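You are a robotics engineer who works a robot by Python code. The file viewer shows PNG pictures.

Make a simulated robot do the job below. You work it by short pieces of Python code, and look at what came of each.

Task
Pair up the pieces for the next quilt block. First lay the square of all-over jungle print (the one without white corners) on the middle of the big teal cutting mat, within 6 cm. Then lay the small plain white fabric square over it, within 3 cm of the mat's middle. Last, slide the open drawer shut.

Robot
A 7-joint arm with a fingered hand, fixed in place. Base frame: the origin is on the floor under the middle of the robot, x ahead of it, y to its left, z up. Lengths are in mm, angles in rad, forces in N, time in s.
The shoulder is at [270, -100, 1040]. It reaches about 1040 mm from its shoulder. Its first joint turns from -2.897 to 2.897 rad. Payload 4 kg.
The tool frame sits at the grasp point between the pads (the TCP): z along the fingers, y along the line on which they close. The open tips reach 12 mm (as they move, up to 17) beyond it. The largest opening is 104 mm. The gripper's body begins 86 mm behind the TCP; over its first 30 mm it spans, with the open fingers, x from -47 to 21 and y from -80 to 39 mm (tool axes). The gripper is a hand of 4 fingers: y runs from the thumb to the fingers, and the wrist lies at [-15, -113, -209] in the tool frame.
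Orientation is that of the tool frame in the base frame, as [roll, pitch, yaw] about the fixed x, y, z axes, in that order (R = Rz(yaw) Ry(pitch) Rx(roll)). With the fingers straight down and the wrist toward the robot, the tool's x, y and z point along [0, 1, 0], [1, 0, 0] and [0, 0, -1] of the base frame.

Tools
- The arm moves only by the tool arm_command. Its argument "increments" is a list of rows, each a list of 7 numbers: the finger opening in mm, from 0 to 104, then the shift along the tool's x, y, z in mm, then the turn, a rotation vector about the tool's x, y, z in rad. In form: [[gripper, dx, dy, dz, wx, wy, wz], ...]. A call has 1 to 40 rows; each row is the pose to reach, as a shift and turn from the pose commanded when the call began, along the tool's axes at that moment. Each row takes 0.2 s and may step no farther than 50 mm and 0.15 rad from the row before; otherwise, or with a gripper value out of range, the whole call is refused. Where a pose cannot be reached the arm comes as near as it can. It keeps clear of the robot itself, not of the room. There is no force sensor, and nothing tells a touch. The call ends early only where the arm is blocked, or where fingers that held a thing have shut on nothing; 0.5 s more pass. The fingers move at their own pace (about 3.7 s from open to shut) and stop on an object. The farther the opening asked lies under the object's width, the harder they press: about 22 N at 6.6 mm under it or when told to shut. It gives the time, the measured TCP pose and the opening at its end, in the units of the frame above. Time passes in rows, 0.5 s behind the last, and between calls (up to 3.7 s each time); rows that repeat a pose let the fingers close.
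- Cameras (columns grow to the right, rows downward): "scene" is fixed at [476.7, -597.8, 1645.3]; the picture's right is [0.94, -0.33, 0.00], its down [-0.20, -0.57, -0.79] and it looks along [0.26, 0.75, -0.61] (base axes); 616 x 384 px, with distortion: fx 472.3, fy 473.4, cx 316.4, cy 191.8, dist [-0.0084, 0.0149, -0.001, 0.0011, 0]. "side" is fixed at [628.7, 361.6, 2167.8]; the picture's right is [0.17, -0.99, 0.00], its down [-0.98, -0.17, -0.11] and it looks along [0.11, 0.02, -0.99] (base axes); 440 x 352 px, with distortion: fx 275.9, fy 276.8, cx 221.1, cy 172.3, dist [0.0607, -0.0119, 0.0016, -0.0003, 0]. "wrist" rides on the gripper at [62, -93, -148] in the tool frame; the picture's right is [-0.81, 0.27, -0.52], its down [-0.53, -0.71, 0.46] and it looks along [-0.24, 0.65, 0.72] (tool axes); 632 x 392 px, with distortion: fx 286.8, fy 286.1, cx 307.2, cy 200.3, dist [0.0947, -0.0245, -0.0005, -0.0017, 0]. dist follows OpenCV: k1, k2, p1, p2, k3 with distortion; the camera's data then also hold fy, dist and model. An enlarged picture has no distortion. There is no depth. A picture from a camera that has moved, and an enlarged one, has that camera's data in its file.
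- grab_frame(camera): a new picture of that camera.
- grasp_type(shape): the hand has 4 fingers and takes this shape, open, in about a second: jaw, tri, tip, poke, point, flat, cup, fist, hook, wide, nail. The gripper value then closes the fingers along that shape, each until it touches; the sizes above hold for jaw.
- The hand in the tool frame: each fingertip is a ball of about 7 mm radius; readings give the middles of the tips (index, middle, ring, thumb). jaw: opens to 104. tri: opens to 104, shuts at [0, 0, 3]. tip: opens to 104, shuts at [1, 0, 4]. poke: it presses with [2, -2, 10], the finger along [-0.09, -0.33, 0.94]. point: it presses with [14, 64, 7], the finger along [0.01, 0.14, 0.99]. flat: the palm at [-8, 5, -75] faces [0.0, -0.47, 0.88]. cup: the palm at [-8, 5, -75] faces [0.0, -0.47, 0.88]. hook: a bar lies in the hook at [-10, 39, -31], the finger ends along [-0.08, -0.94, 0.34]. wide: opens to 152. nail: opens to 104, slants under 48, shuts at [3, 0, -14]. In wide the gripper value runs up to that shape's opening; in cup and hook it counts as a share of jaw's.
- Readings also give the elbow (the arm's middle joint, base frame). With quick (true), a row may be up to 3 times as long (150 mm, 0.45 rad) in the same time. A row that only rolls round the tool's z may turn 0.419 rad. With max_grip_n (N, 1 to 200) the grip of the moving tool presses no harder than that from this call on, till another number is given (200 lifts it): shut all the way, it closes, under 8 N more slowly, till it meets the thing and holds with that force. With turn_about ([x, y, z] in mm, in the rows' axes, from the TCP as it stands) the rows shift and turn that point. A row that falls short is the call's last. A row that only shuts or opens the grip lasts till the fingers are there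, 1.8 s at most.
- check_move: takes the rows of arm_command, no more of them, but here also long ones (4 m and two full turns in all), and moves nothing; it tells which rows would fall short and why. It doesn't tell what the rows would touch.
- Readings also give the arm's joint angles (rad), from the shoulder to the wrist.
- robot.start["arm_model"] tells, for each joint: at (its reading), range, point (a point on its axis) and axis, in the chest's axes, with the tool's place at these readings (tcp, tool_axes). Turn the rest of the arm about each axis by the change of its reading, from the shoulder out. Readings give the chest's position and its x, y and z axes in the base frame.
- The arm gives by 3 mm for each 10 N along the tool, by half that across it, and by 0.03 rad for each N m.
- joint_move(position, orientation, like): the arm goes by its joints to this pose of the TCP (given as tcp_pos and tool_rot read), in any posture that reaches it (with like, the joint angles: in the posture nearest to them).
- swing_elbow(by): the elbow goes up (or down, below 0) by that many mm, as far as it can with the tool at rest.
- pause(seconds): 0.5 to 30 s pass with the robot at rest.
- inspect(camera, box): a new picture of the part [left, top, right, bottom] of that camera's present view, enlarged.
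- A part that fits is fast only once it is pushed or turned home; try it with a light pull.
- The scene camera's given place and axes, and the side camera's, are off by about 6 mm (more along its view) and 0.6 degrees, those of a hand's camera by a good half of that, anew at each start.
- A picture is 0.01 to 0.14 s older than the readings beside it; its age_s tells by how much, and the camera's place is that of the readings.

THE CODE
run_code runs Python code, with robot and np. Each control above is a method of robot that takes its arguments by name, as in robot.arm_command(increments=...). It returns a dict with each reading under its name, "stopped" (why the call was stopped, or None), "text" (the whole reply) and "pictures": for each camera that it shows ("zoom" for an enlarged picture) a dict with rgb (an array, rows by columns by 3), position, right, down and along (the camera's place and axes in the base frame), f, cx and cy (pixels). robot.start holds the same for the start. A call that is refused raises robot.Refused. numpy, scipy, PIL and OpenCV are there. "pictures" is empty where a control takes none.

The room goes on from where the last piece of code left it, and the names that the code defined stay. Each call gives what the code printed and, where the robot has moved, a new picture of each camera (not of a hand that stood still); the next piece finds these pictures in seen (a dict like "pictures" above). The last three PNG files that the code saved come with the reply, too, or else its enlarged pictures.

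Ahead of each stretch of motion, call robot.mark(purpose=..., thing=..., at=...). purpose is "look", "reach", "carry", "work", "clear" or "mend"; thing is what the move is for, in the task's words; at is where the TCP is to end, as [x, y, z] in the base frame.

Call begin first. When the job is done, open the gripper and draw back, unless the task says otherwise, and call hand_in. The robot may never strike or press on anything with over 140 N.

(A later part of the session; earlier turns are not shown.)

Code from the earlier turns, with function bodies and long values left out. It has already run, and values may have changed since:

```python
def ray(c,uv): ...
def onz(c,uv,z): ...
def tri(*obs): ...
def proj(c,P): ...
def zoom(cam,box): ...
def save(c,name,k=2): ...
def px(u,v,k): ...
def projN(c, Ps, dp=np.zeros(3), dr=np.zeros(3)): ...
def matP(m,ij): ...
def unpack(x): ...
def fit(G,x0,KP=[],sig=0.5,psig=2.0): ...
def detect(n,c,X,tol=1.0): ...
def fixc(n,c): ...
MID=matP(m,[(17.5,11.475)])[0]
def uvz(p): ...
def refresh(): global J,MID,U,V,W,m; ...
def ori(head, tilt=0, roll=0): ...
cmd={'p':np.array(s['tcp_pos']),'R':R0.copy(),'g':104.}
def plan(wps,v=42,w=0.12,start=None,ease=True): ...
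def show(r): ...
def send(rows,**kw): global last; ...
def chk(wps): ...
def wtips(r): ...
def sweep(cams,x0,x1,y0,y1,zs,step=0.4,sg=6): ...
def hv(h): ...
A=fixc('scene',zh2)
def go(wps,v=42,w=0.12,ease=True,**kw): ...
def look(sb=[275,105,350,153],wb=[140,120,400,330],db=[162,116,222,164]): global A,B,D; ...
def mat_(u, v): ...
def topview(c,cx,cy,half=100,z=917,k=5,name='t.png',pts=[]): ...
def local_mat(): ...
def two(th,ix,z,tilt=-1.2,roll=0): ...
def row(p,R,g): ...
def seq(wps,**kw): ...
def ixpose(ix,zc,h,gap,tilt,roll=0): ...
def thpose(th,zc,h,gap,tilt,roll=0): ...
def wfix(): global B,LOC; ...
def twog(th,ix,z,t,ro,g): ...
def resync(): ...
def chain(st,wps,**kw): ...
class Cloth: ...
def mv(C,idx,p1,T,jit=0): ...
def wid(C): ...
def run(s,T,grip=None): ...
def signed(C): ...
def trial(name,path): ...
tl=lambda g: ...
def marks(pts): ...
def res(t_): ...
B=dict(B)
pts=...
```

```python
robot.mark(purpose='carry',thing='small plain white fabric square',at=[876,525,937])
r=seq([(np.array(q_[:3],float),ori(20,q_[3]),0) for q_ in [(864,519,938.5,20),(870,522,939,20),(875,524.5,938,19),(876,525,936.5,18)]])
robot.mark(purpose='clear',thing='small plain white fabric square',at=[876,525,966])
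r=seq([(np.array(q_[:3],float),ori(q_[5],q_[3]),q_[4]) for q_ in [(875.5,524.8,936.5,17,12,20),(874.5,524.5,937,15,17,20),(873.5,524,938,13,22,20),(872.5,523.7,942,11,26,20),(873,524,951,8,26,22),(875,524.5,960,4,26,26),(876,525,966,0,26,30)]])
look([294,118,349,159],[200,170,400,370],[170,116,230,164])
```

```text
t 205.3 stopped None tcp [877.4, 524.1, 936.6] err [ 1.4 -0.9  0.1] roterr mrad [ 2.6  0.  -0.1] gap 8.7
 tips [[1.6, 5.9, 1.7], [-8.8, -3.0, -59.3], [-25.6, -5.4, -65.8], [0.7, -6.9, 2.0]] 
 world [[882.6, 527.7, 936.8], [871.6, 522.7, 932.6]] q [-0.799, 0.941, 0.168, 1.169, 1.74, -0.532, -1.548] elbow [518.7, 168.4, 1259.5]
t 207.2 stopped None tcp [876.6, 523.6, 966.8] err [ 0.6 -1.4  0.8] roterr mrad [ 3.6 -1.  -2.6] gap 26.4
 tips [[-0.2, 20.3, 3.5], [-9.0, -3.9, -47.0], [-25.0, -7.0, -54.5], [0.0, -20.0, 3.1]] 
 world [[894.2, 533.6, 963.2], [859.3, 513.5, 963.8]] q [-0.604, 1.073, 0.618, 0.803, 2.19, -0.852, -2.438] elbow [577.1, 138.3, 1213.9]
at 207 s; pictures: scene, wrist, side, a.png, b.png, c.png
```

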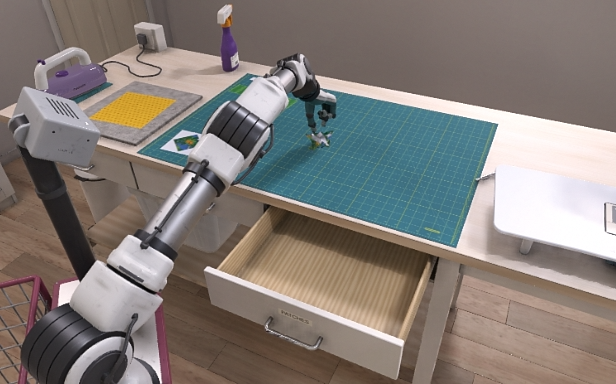

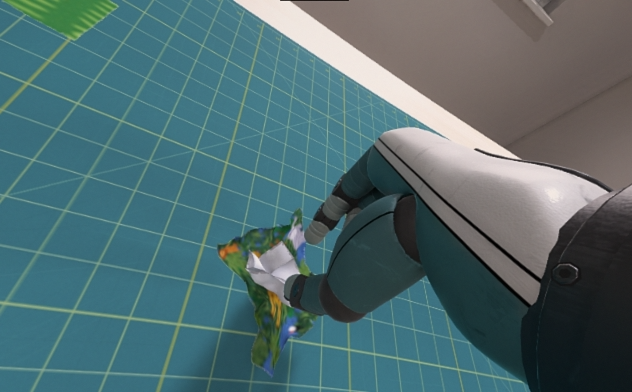

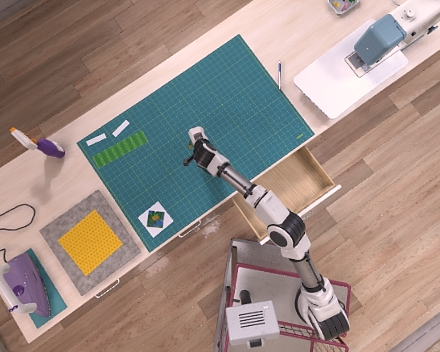

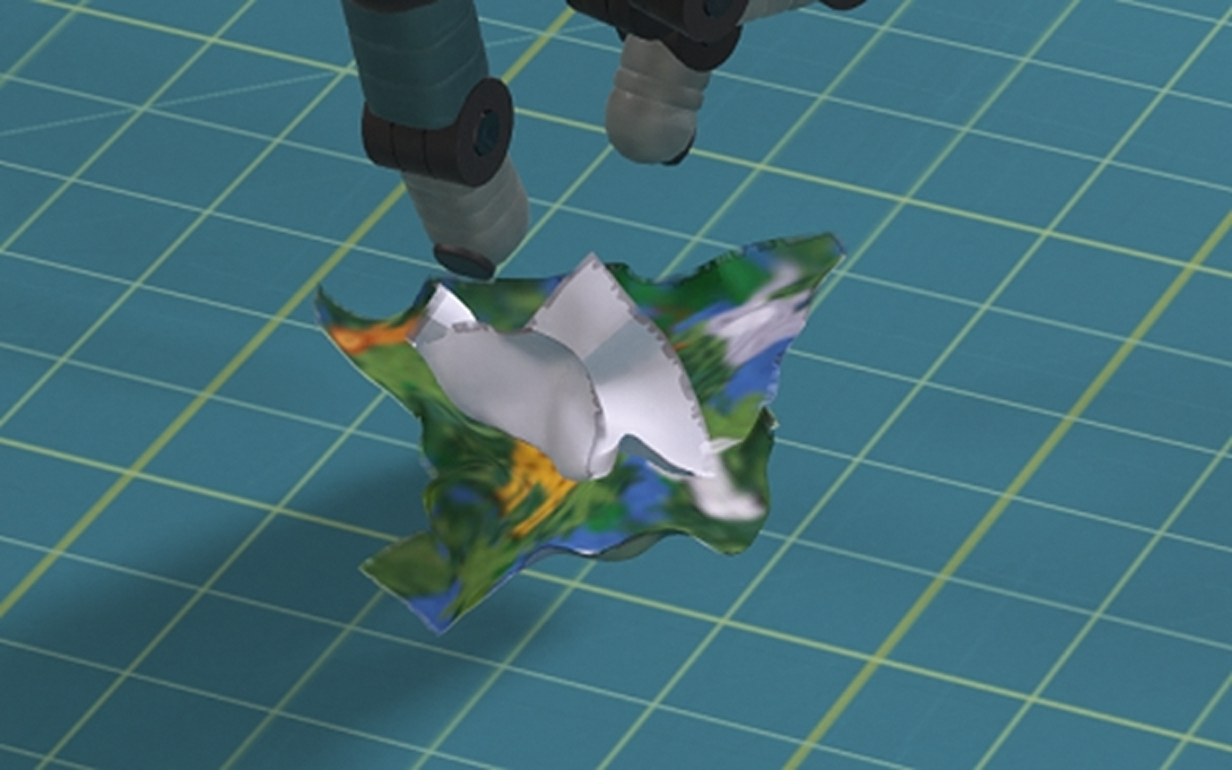

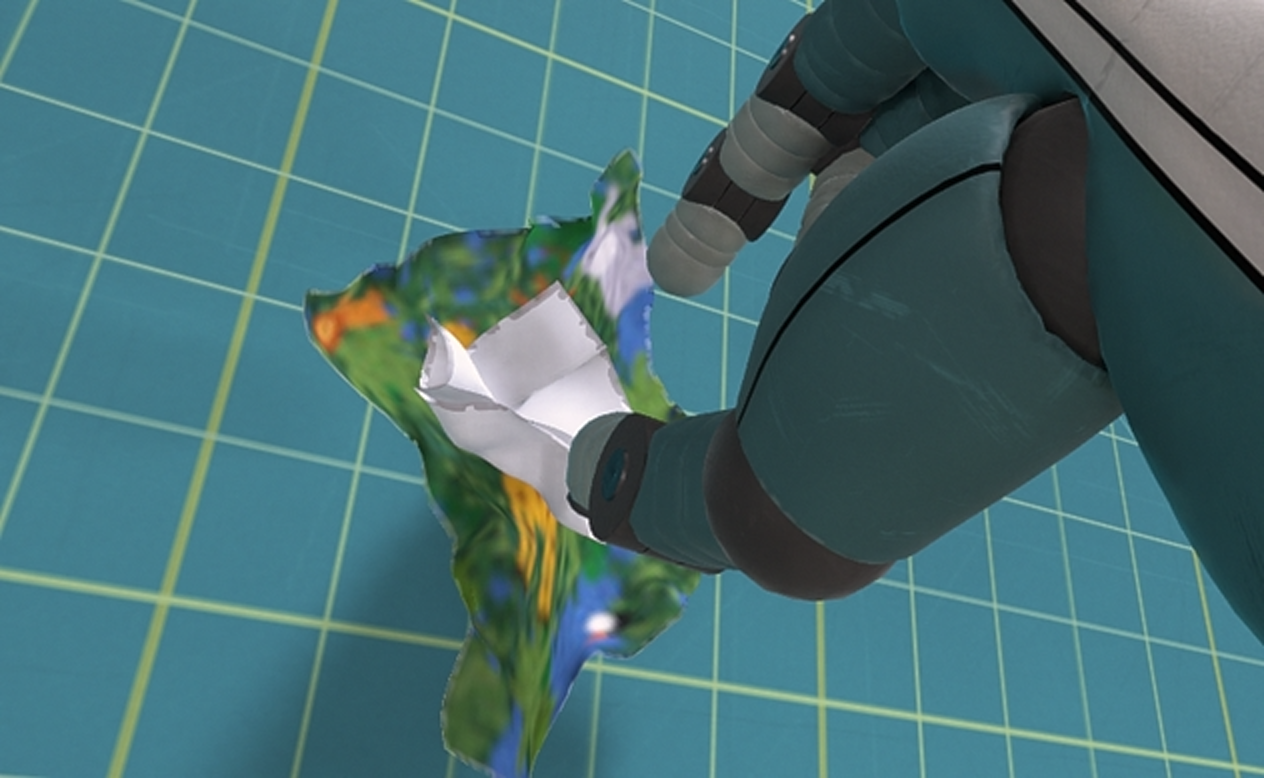

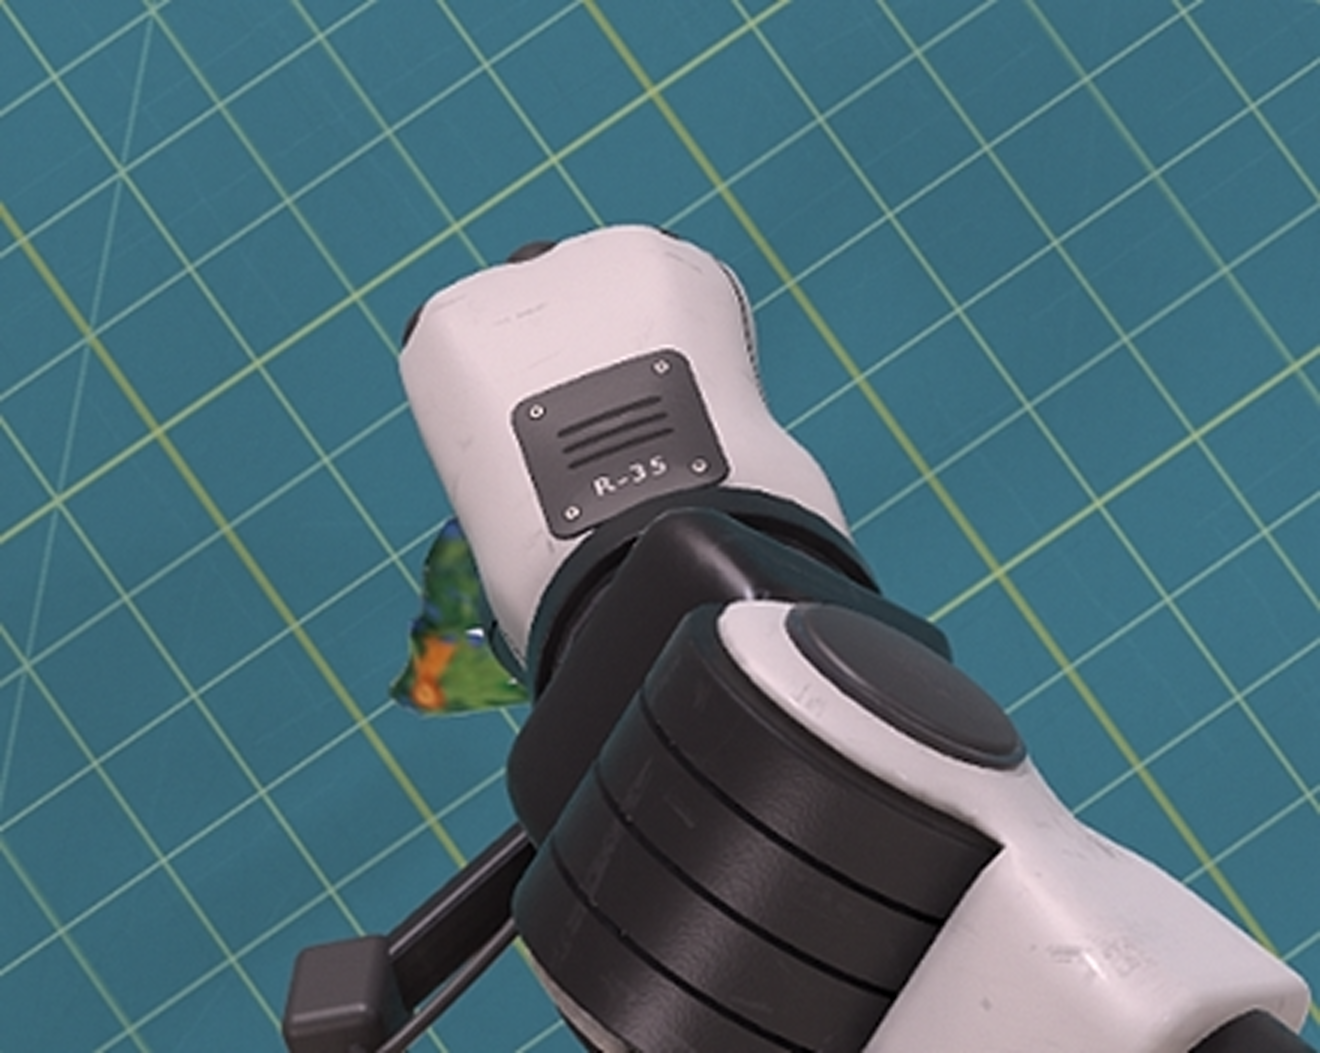

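```python
print(r['text'])
wfix()
for nm,pa,pb in [('w2',(593,253),(558,282)),('w1',(441,284),(431,317)),('lc',(412,344),(416,390)),('faredge',(528,328),(468,352)),('rcrease',(645,318),(605,348)),('flapmid',(478,324),(470,407)),('flaptop',(535,331),(527,421)),('flapr',(580,358),(570,445))]:
    print(nm,tri((A,px(*pa,2)),(B,px(*pb,2))))
print('hub',onz(B,px(512,410,2),920),'flapbase',onz(B,px(505,473,2),920),onz(A,px(520,440,2),920),'w3',onz(A,px(712,476,2),921),'nk',onz(A,px(590,478,2),921))
print([ (j_['range']) for j_ in robot.start['arm_model']['joints']] if isinstance(robot.start['arm_model'],dict) and 'joints' in robot.start['arm_model'] else robot.start['arm_model'])
s2=zoom('wrist',[235,232,315,308]);save(s2,'b.png',2);topview(B,880,522,45,921,9,'t.png',[MID])
```

```text
time_s: 207.2
tcp_pos: [876.6, 523.6, 966.8]
tool_rot: [-3.138, 0.001, 2.097]
finger_gap: 26.4
shape: tip
fingertips: [[-0.2, 20.3, 3.5], [-9.0, -3.9, -47.0], [-25.0, -7.0, -54.5], [0.0, -20.0, 3.1]]
joint angles: [-0.604, 1.073, 0.618, 0.803, 2.19, -0.852, -2.438]
elbow: [577.1, 138.3, 1213.9]
joints allow a turn about the tool's z of: [0.524, -0.349]
chest position: [271.8, -0.3, 1038.7]
chest axes: [[1.0, 0.0001, -0.0019], [-0.0001, 1.0, -0.0006], [0.0019, 0.0006, 1.0]]
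mat as the wrist sees it, offset [ 0.1  0.7 -1. ]
w2 (array([888.3, 541.4, 934.7]), [0.1, 0.1])
w1 (array([865. , 548.6, 929.7]), [0.4, 0.4])
lc (array([856.9, 539.2, 925.7]), [0.3, 0.3])
faredge (array([874.3, 540. , 922.8]), [3.0, 3.0])
rcrease (array([891.4, 526. , 930.9]), [0.0, 0.0])
flapmid (array([863.4, 531.4, 931.1]), [2.4, 2.4])
flaptop (array([870.3, 523.6, 932.8]), [2.3, 2.3])
flapr (array([875.2, 515.5, 931.7]), [1.9, 1.9])
hub [873.5 526.3 920. ] flapbase [865.4 517.8 920. ] [866.7 515.4 920. ] w3 [890.6 493.6 921. ] nk [872.6 499.7 921. ]
{'at': [-1.16379, 0.04136, 0.00122, 2.05146, -0.76742, 0.92206, 1.60483], 'range': [[-2.86234, 2.86234], [-1.46608, 2.05949], [-2.56563, 2.56563], [0.03491, 2.56563], [-2.86234, 2.86234], [-2.00713, 2.00713], [-3.00197, 3.00197]], 'point': [[-1.3, -99.9, -142.9], [-1.5, -99.9, 1.1], [0.5, -95.1, 128.2], [20.7, -47.0, 423.1], [69.8, 67.2, 397.8], [157.5, 270.8, 270.4], [199.7, 270.8, 214.6]], 'axis': [[0.0014, -0.0001, -1.0], [-0.9183, 0.3959, -0.0013], [0.015, 0.0381, 0.9992], [-0.9188, 0.3948, -0.0013], [0.3429, 0.7963, -0.4983], [-0.7971, -0.034, -0.6029], [0.6032, -0.0001, -0.7976]], 'slides': [False, False, False, False, False, False, False], 'tcp': [271.3, 285.8, 61.4], 'tool_axes': [[0.0001, 1.0, -0.0001], [1.0, -0.0001, 0.0018], [0.0018, -0.0001, -1.0]]}
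at 207 s; pictures: b.png, t.png
```

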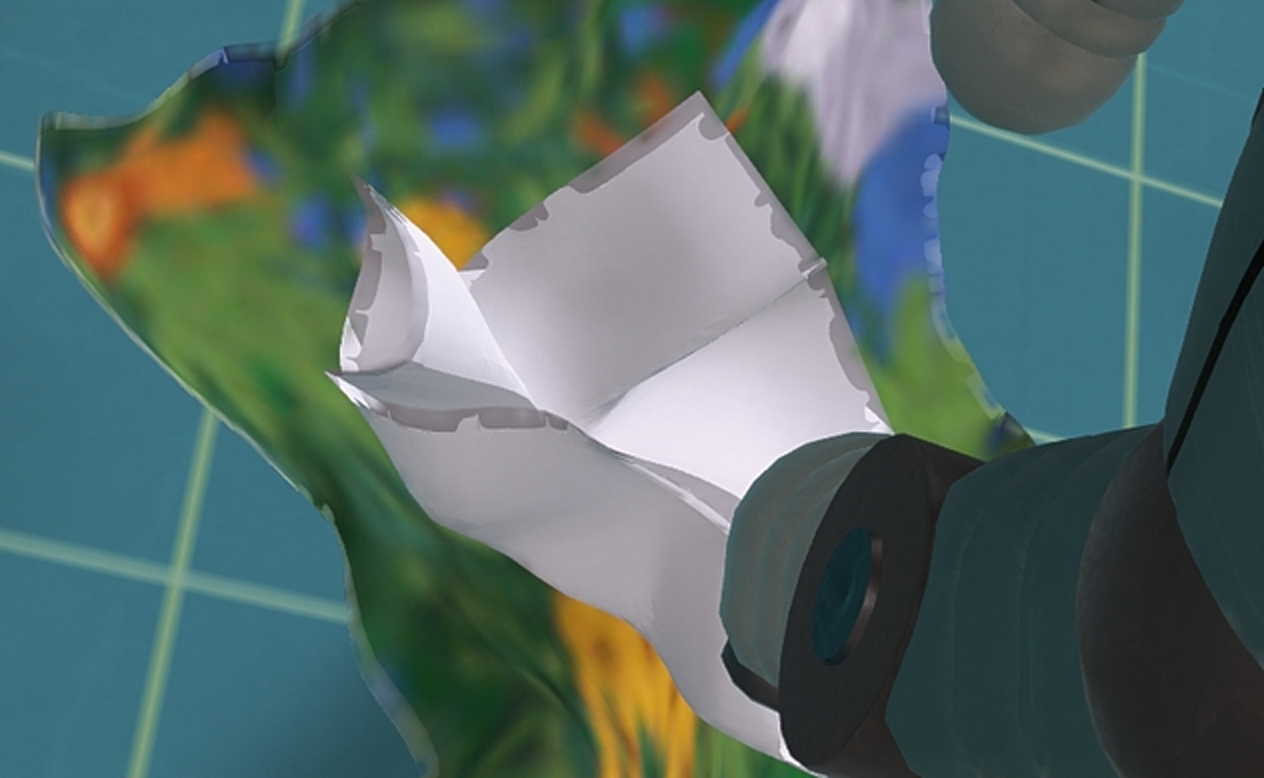

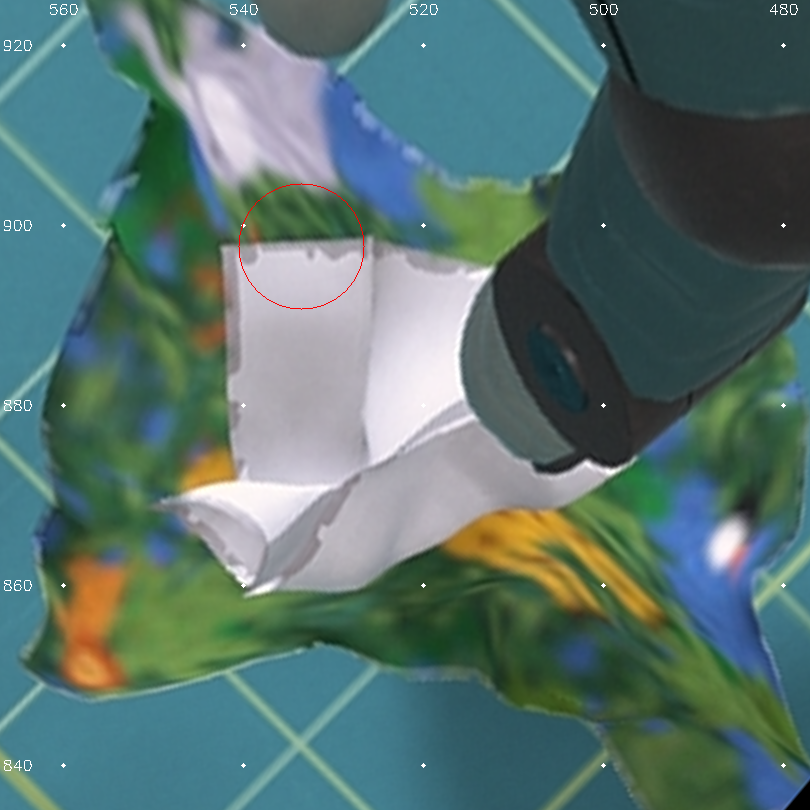

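```python
hh=30
pts=[(892,532,955,31,-2),(890,531,947,36,-4),(888,530,940,41,-6),(885.5,528.5,934,45,-7),(882,526.5,929,45,-7),(879.5,525,925,45,-7),(879.5,525,921.5,45,-7),(882,526.3,921,45,-7),(887,529,921,45,-7),(893,532,921,45,-7),(898,534.8,921,45,-7),(901,536.3,921,45,-7),(901,536.3,925,45,-7),(900.5,536,929,45,-7)]
wps=[ixpose(q_[:2],q_[2],hh,q_[3],q_[4]) for q_ in pts]
robot.mark(purpose='mend',thing='small plain white fabric square',at=[float(x) for x in wps[-1][0]])
r=seq(wps)
look([298,116,353,157],[200,170,400,370],[170,116,230,164])
```

```text
t 210.6 stopped None tcp [875.8, 522.8, 935.6] err [ 0.   1.1 -0.4] roterr mrad [-0.6 -0.2 -1.6] gap 46.4
 tips [[0.0, 32.5, 5.4], [-9.0, -3.9, -47.0], [-25.0, -7.0, -54.5], [0.1, -29.8, 3.2]] 
 world [[903.1, 538.6, 926.3], [849.8, 507.9, 936.0]] q [-0.632, 1.192, 0.681, 0.606, 2.236, -1.005, -2.573] elbow [582.0, 160.0, 1168.4]
at 211 s; pictures: scene, wrist, side, a.png, b.png, c.png
```

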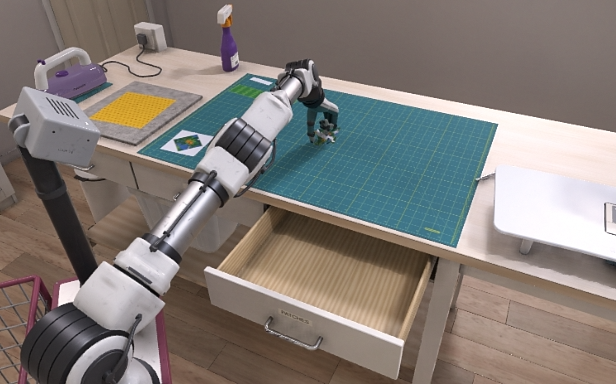

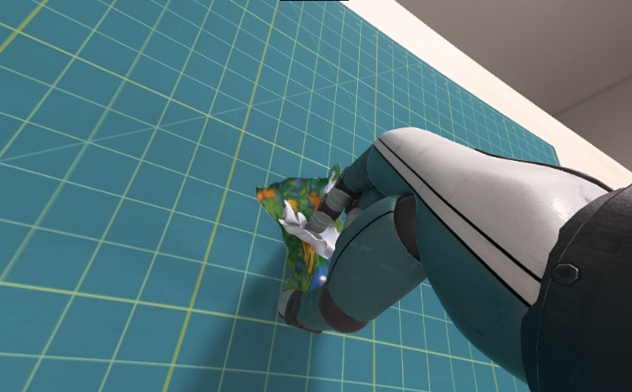

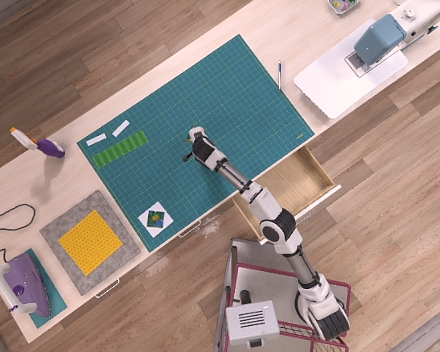

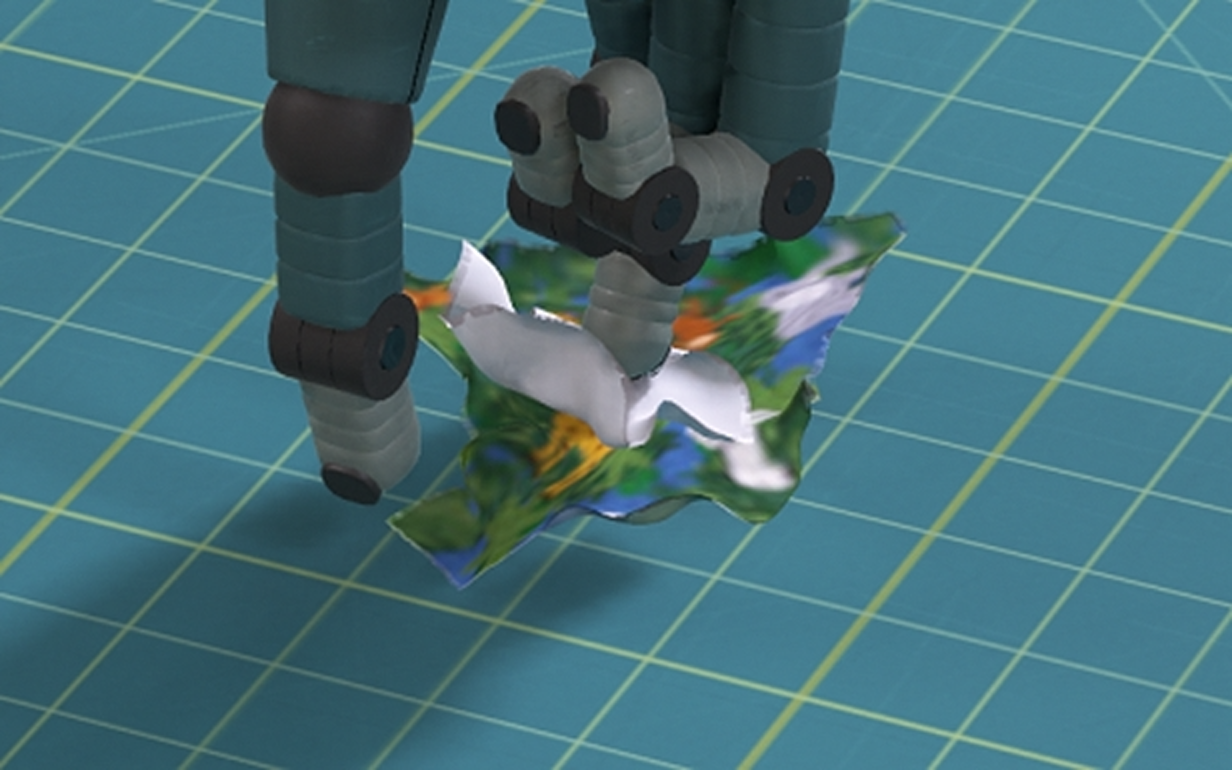

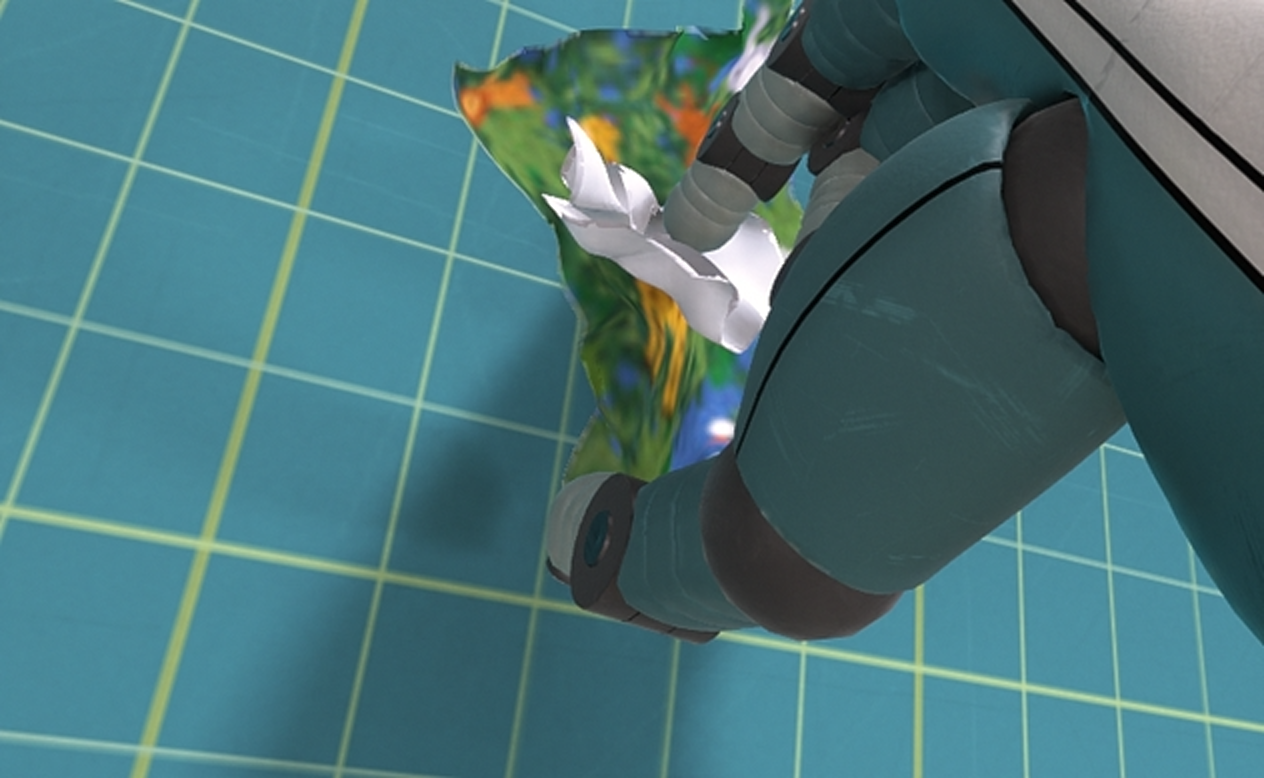

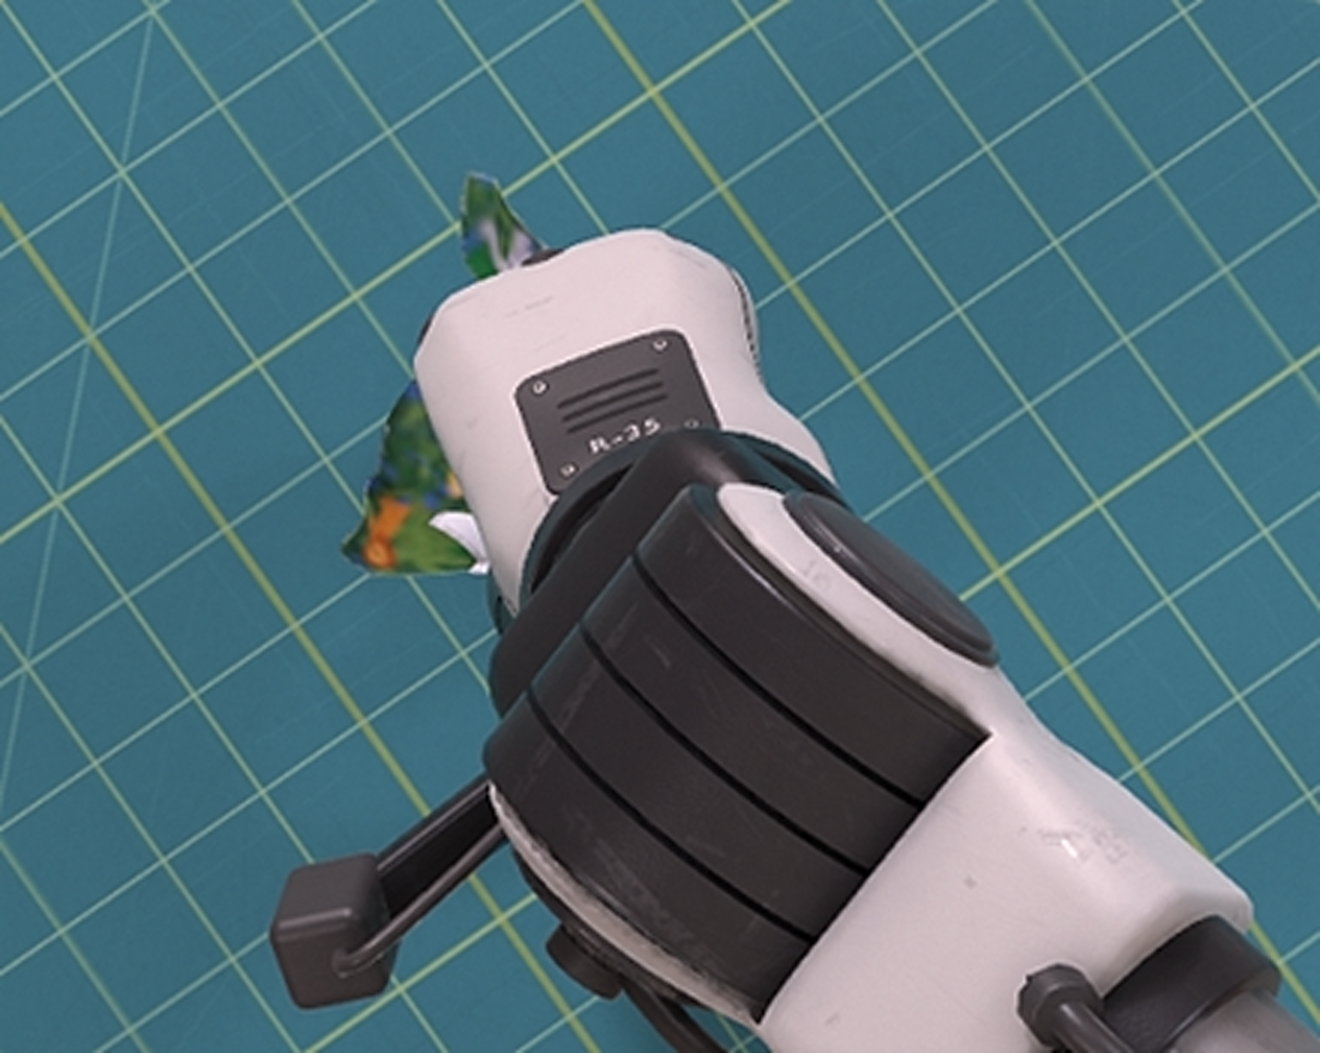

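```python
w_=thpose([897,536],958,30,7,-2)
robot.mark(purpose='mend',thing='small plain white fabric square',at=[float(x) for x in w_[0]])
r=go([(cmd['p']+[1,0.5,20],cmd['R'],45),w_],v=10,ease=False)
look([307,122,347,152],[225,200,355,340],[170,116,230,164]);wfix()
topview(B,900,535,45,921,9,'c.png',[MID])
```

```text
Traceback (most recent call last):
  File "code111", line 3, in <module>
    r=go([(cmd['p']+[1,0.5,20],cmd['R'],45),w_],v=10,ease=False)
  File "code25", line 5, in go
    assert t.startswith('every row is in reach'),t
           ~~~~~~~~~~~~^^^^^^^^^^^^^^^^^^^^^^^^^
AssertionError: would fall short: row 9 (row 9: the arm is stretched; short by 8.0 mm and 0.017 rad; no clear posture reaches the last pose from here; it does with the tool turned by [0.506, -0.14, -0.017] rad about the base axes)
fingertips at the last pose, as now bent (base frame): [[932.0, 556.0, 956.0], [909.0, 532.0, 1008.0], [914.0, 517.0, 1016.0], [880.0, 526.0, 959.0]]
at 211 s; pictures: scene, wrist, side
```

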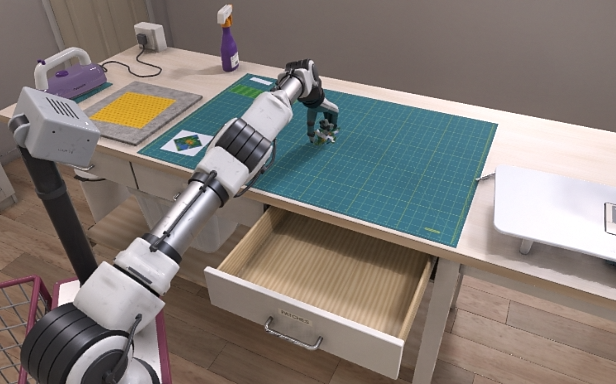

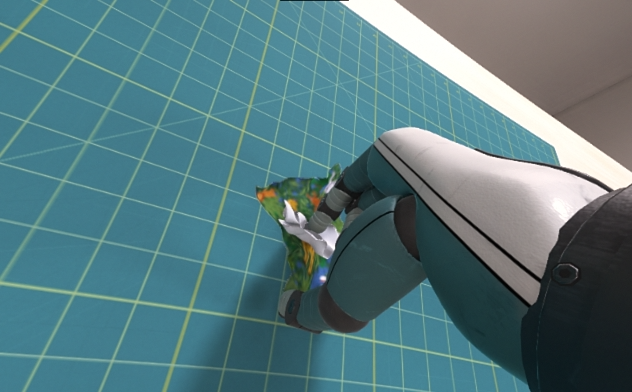

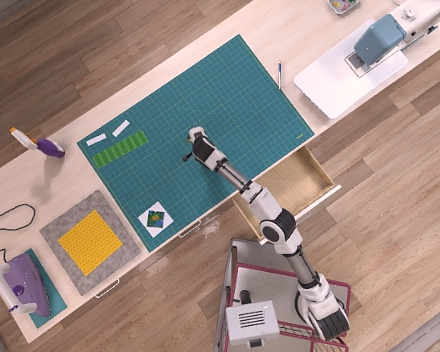

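```python
for hd in [20,25,30]:
  for t_ in [0,4]:
    wps=[(cmd['p']+[1,0.5,20],cmd['R'],45),thpose([897,536],952,hd,7,t_),thpose([899,537],936,hd,7,t_),thpose([880,526],926,hd,14,-3),thpose([868,520],922,hd,45,-1),thpose([868,520],950,hd,45,0)]
    print(hd,t_,robot.check_move(increments=plan(wps,v=10,ease=False))['text'][:130])
```

```text
20 0 every row is in reach
fingertips at the last pose, as now bent (base frame): [[924.0, 540.0, 949.0], [895.0, 520.0, 1000.0], [898.
20 4 every row is in reach
fingertips at the last pose, as now bent (base frame): [[924.0, 540.0, 949.0], [895.0, 520.0, 1000.0], [898.
25 0 every row is in reach
fingertips at the last pose, as now bent (base frame): [[922.0, 545.0, 949.0], [895.0, 523.0, 1000.0], [899.
25 4 every row is in reach
fingertips at the last pose, as now bent (base frame): [[922.0, 545.0, 949.0], [895.0, 523.0, 1000.0], [899.
30 0 every row is in reach
fingertips at the last pose, as now bent (base frame): [[920.0, 550.0, 949.0], [895.0, 525.0, 1000.0], [900.
30 4 every row is in reach
fingertips at the last pose, as now bent (base frame): [[920.0, 550.0, 949.0], [895.0, 525.0, 1000.0], [900.
at 211 s; pictures: scene, wrist, side
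```

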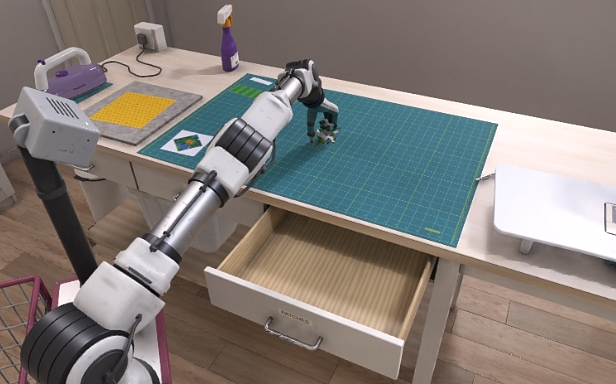

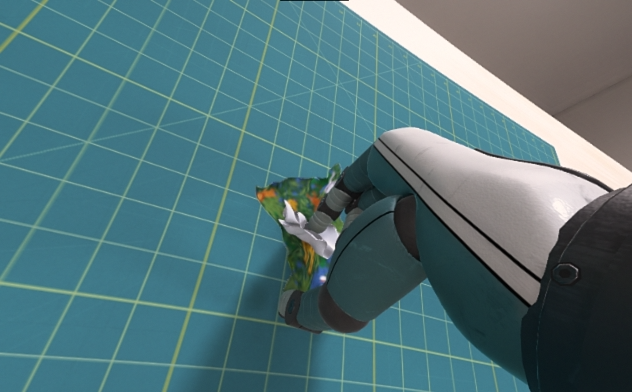

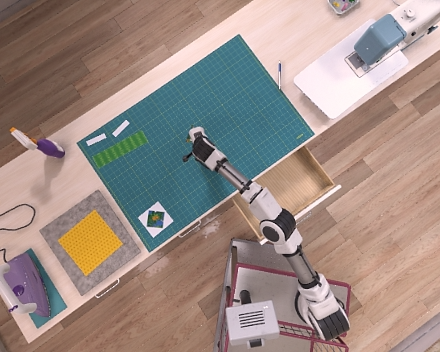

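```python
w_=thpose([898,536.5],958,28,12,3)
robot.mark(purpose='mend',thing='small plain white fabric square',at=[float(x) for x in w_[0]])
r=go([(cmd['p']+[5,2.7,18],ori(30,-5),45),w_],v=10,ease=False)
look([307,122,347,152],[225,200,355,340],[170,116,230,164]);wfix()
topview(B,900,535,45,921,9,'c.png',[MID])
```

```text
t 213.2 stopped None tcp [909.7, 543.0, 962.1] err [-0.1  0.2  0.2] roterr mrad [-3.2  0.1 -2.5] gap 13.7
 tips [[0.2, 10.8, 4.0], [-9.0, -3.9, -47.0], [-25.3, -7.1, -55.8], [0.6, -13.6, 1.8]] 
 world [[919.3, 548.4, 958.7], [897.5, 537.2, 959.5]] q [-0.667, 1.203, 0.639, 0.539, 2.152, -0.895, -2.501] elbow [576.2, 171.4, 1163.4]
mat as the wrist sees it, offset [-0.1  0.9 -1.2]
at 213 s; pictures: scene, wrist, side, a.png, b.png, c.png
```

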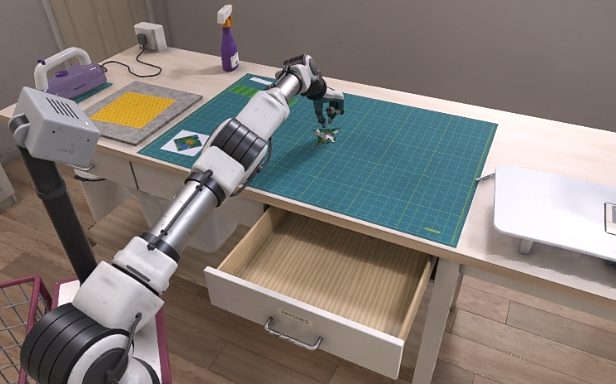

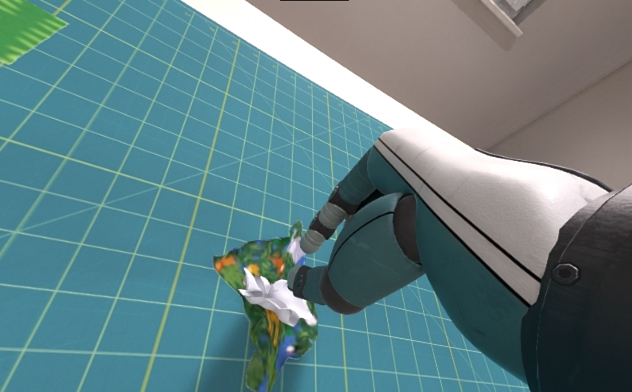

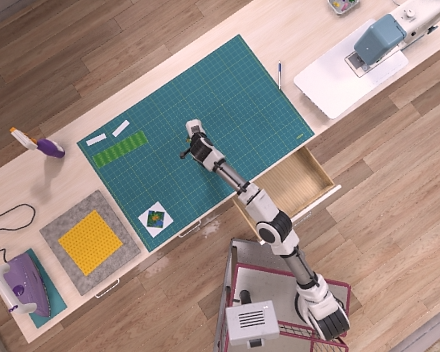

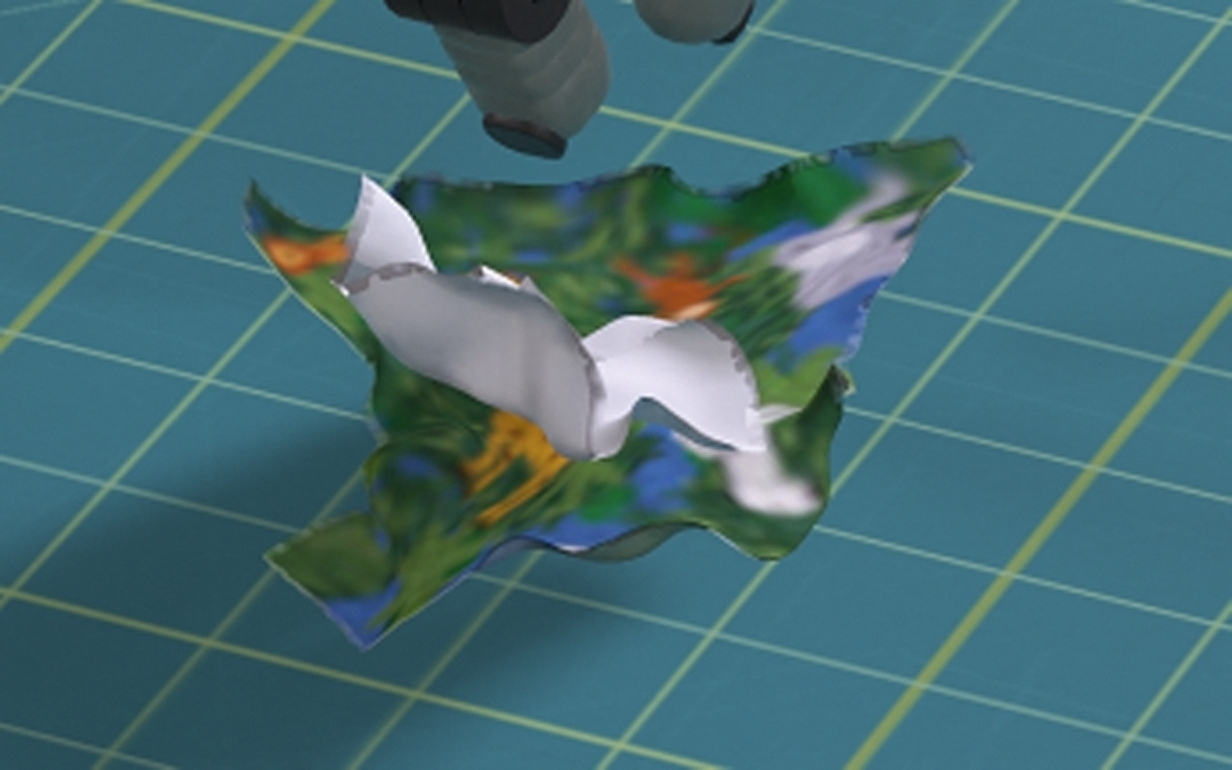

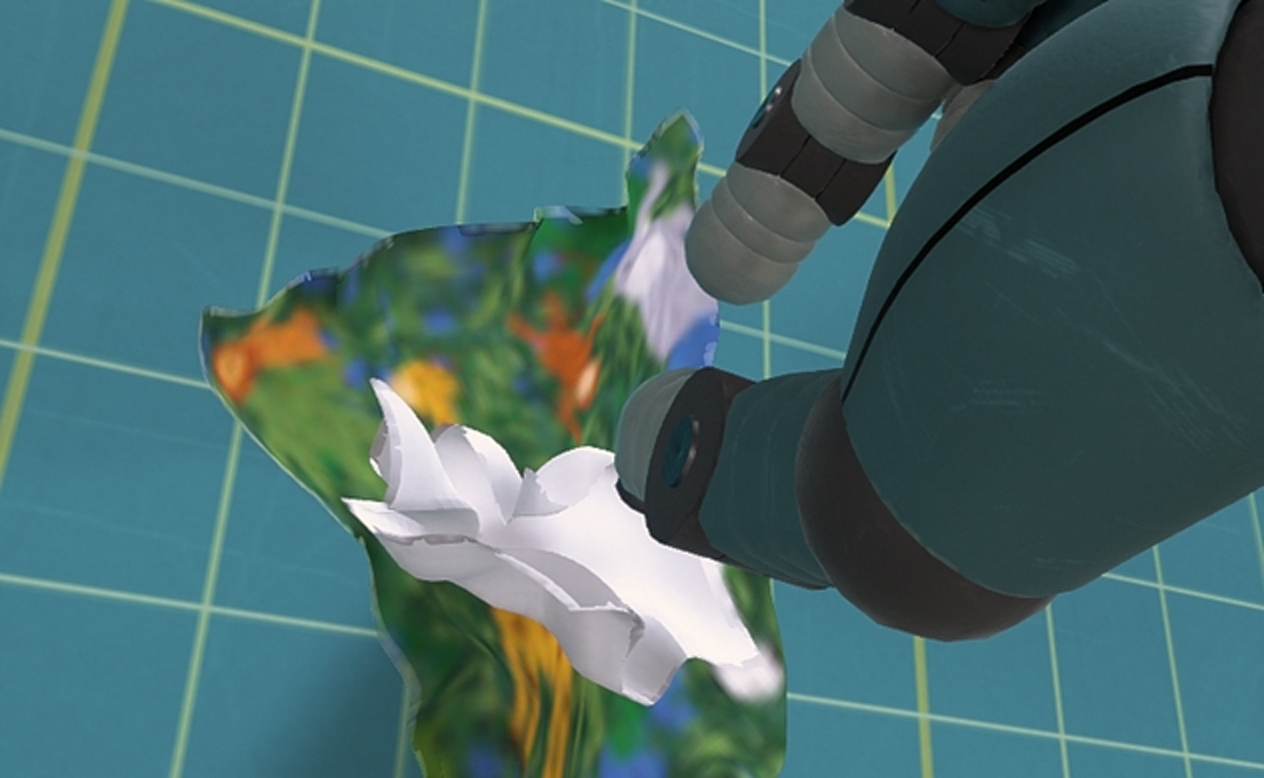

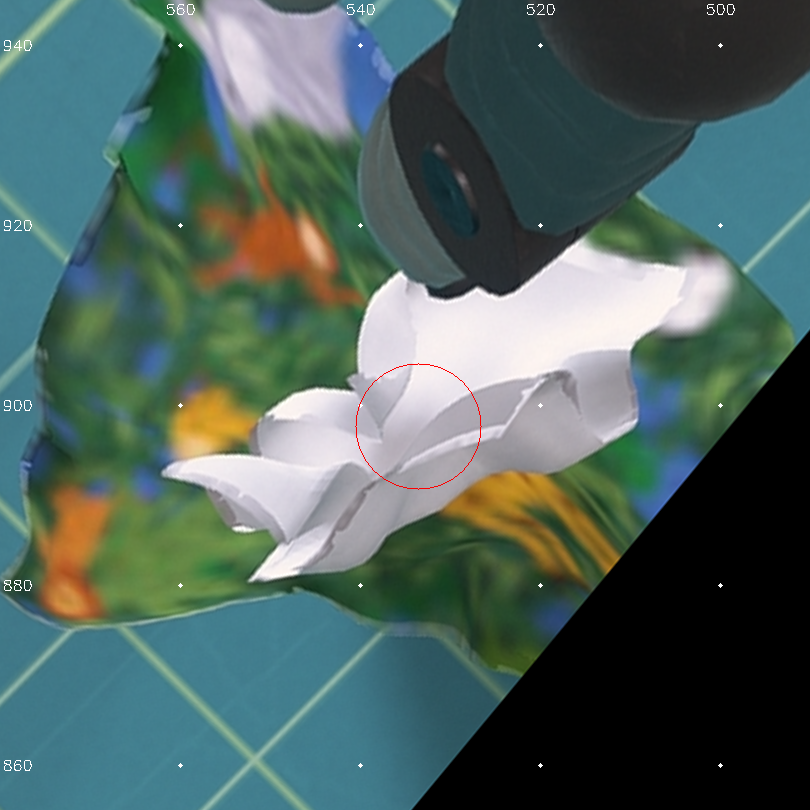

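```python
hh=29;h_=hv(hh)[:2];t0_=np.array([879.5,523.5])
wps=[thpose(t0_+h_*s_,z_,hh,12,t_) for s_,z_,t_ in [(24,948,2),(25,940,1),(23,936.5,0),(17,936,-1),(11,935.5,-2),(5.5,933.5,-2),(1.5,930,-2),(0,926,-2)]]
c_=wps[-1][0][:2].copy()
for g,z_ in [(16,927),(21,926.5),(26,926.5),(31,926.5),(36,926.5),(41,926.5),(46,929),(51,937),(56,950),(56,962)]:
    wps.append((np.r_[c_+h_*min(g-12,34)*0.2,z_],ori(hh,float(np.interp(g,[12,30,45,56],[-2,-1,0,1]))),g))
robot.mark(purpose='mend',thing='small plain white fabric square',at=[float(x) for x in wps[-1][0]])
r=seq(wps,max_grip_n=200)
look([303,120,351,156],[210,190,370,360],[170,116,230,164]);wfix()
topview(B,900,535,55,921,8,'c.png',[MID])
```

```text
t 217.2 stopped None tcp [896.6, 533.0, 961.8] err [-0.7 -0.4 -0.2] roterr mrad [ 1.9  1.1 -3. ] gap 56.4
 tips [[0.2, 34.7, 4.3], [-9.0, -4.1, -46.3], [-25.3, -7.1, -55.8], [0.1, -36.3, 3.5]] 
 world [[926.9, 550.1, 958.0], [864.9, 515.4, 957.7]] q [-0.637, 1.148, 0.618, 0.648, 2.197, -0.881, -2.494] elbow [576.8, 156.8, 1184.3]
mat as the wrist sees it, offset [0.1 1.3 0.1]
at 217 s; pictures: scene, wrist, side, a.png, b.png, c.png
```

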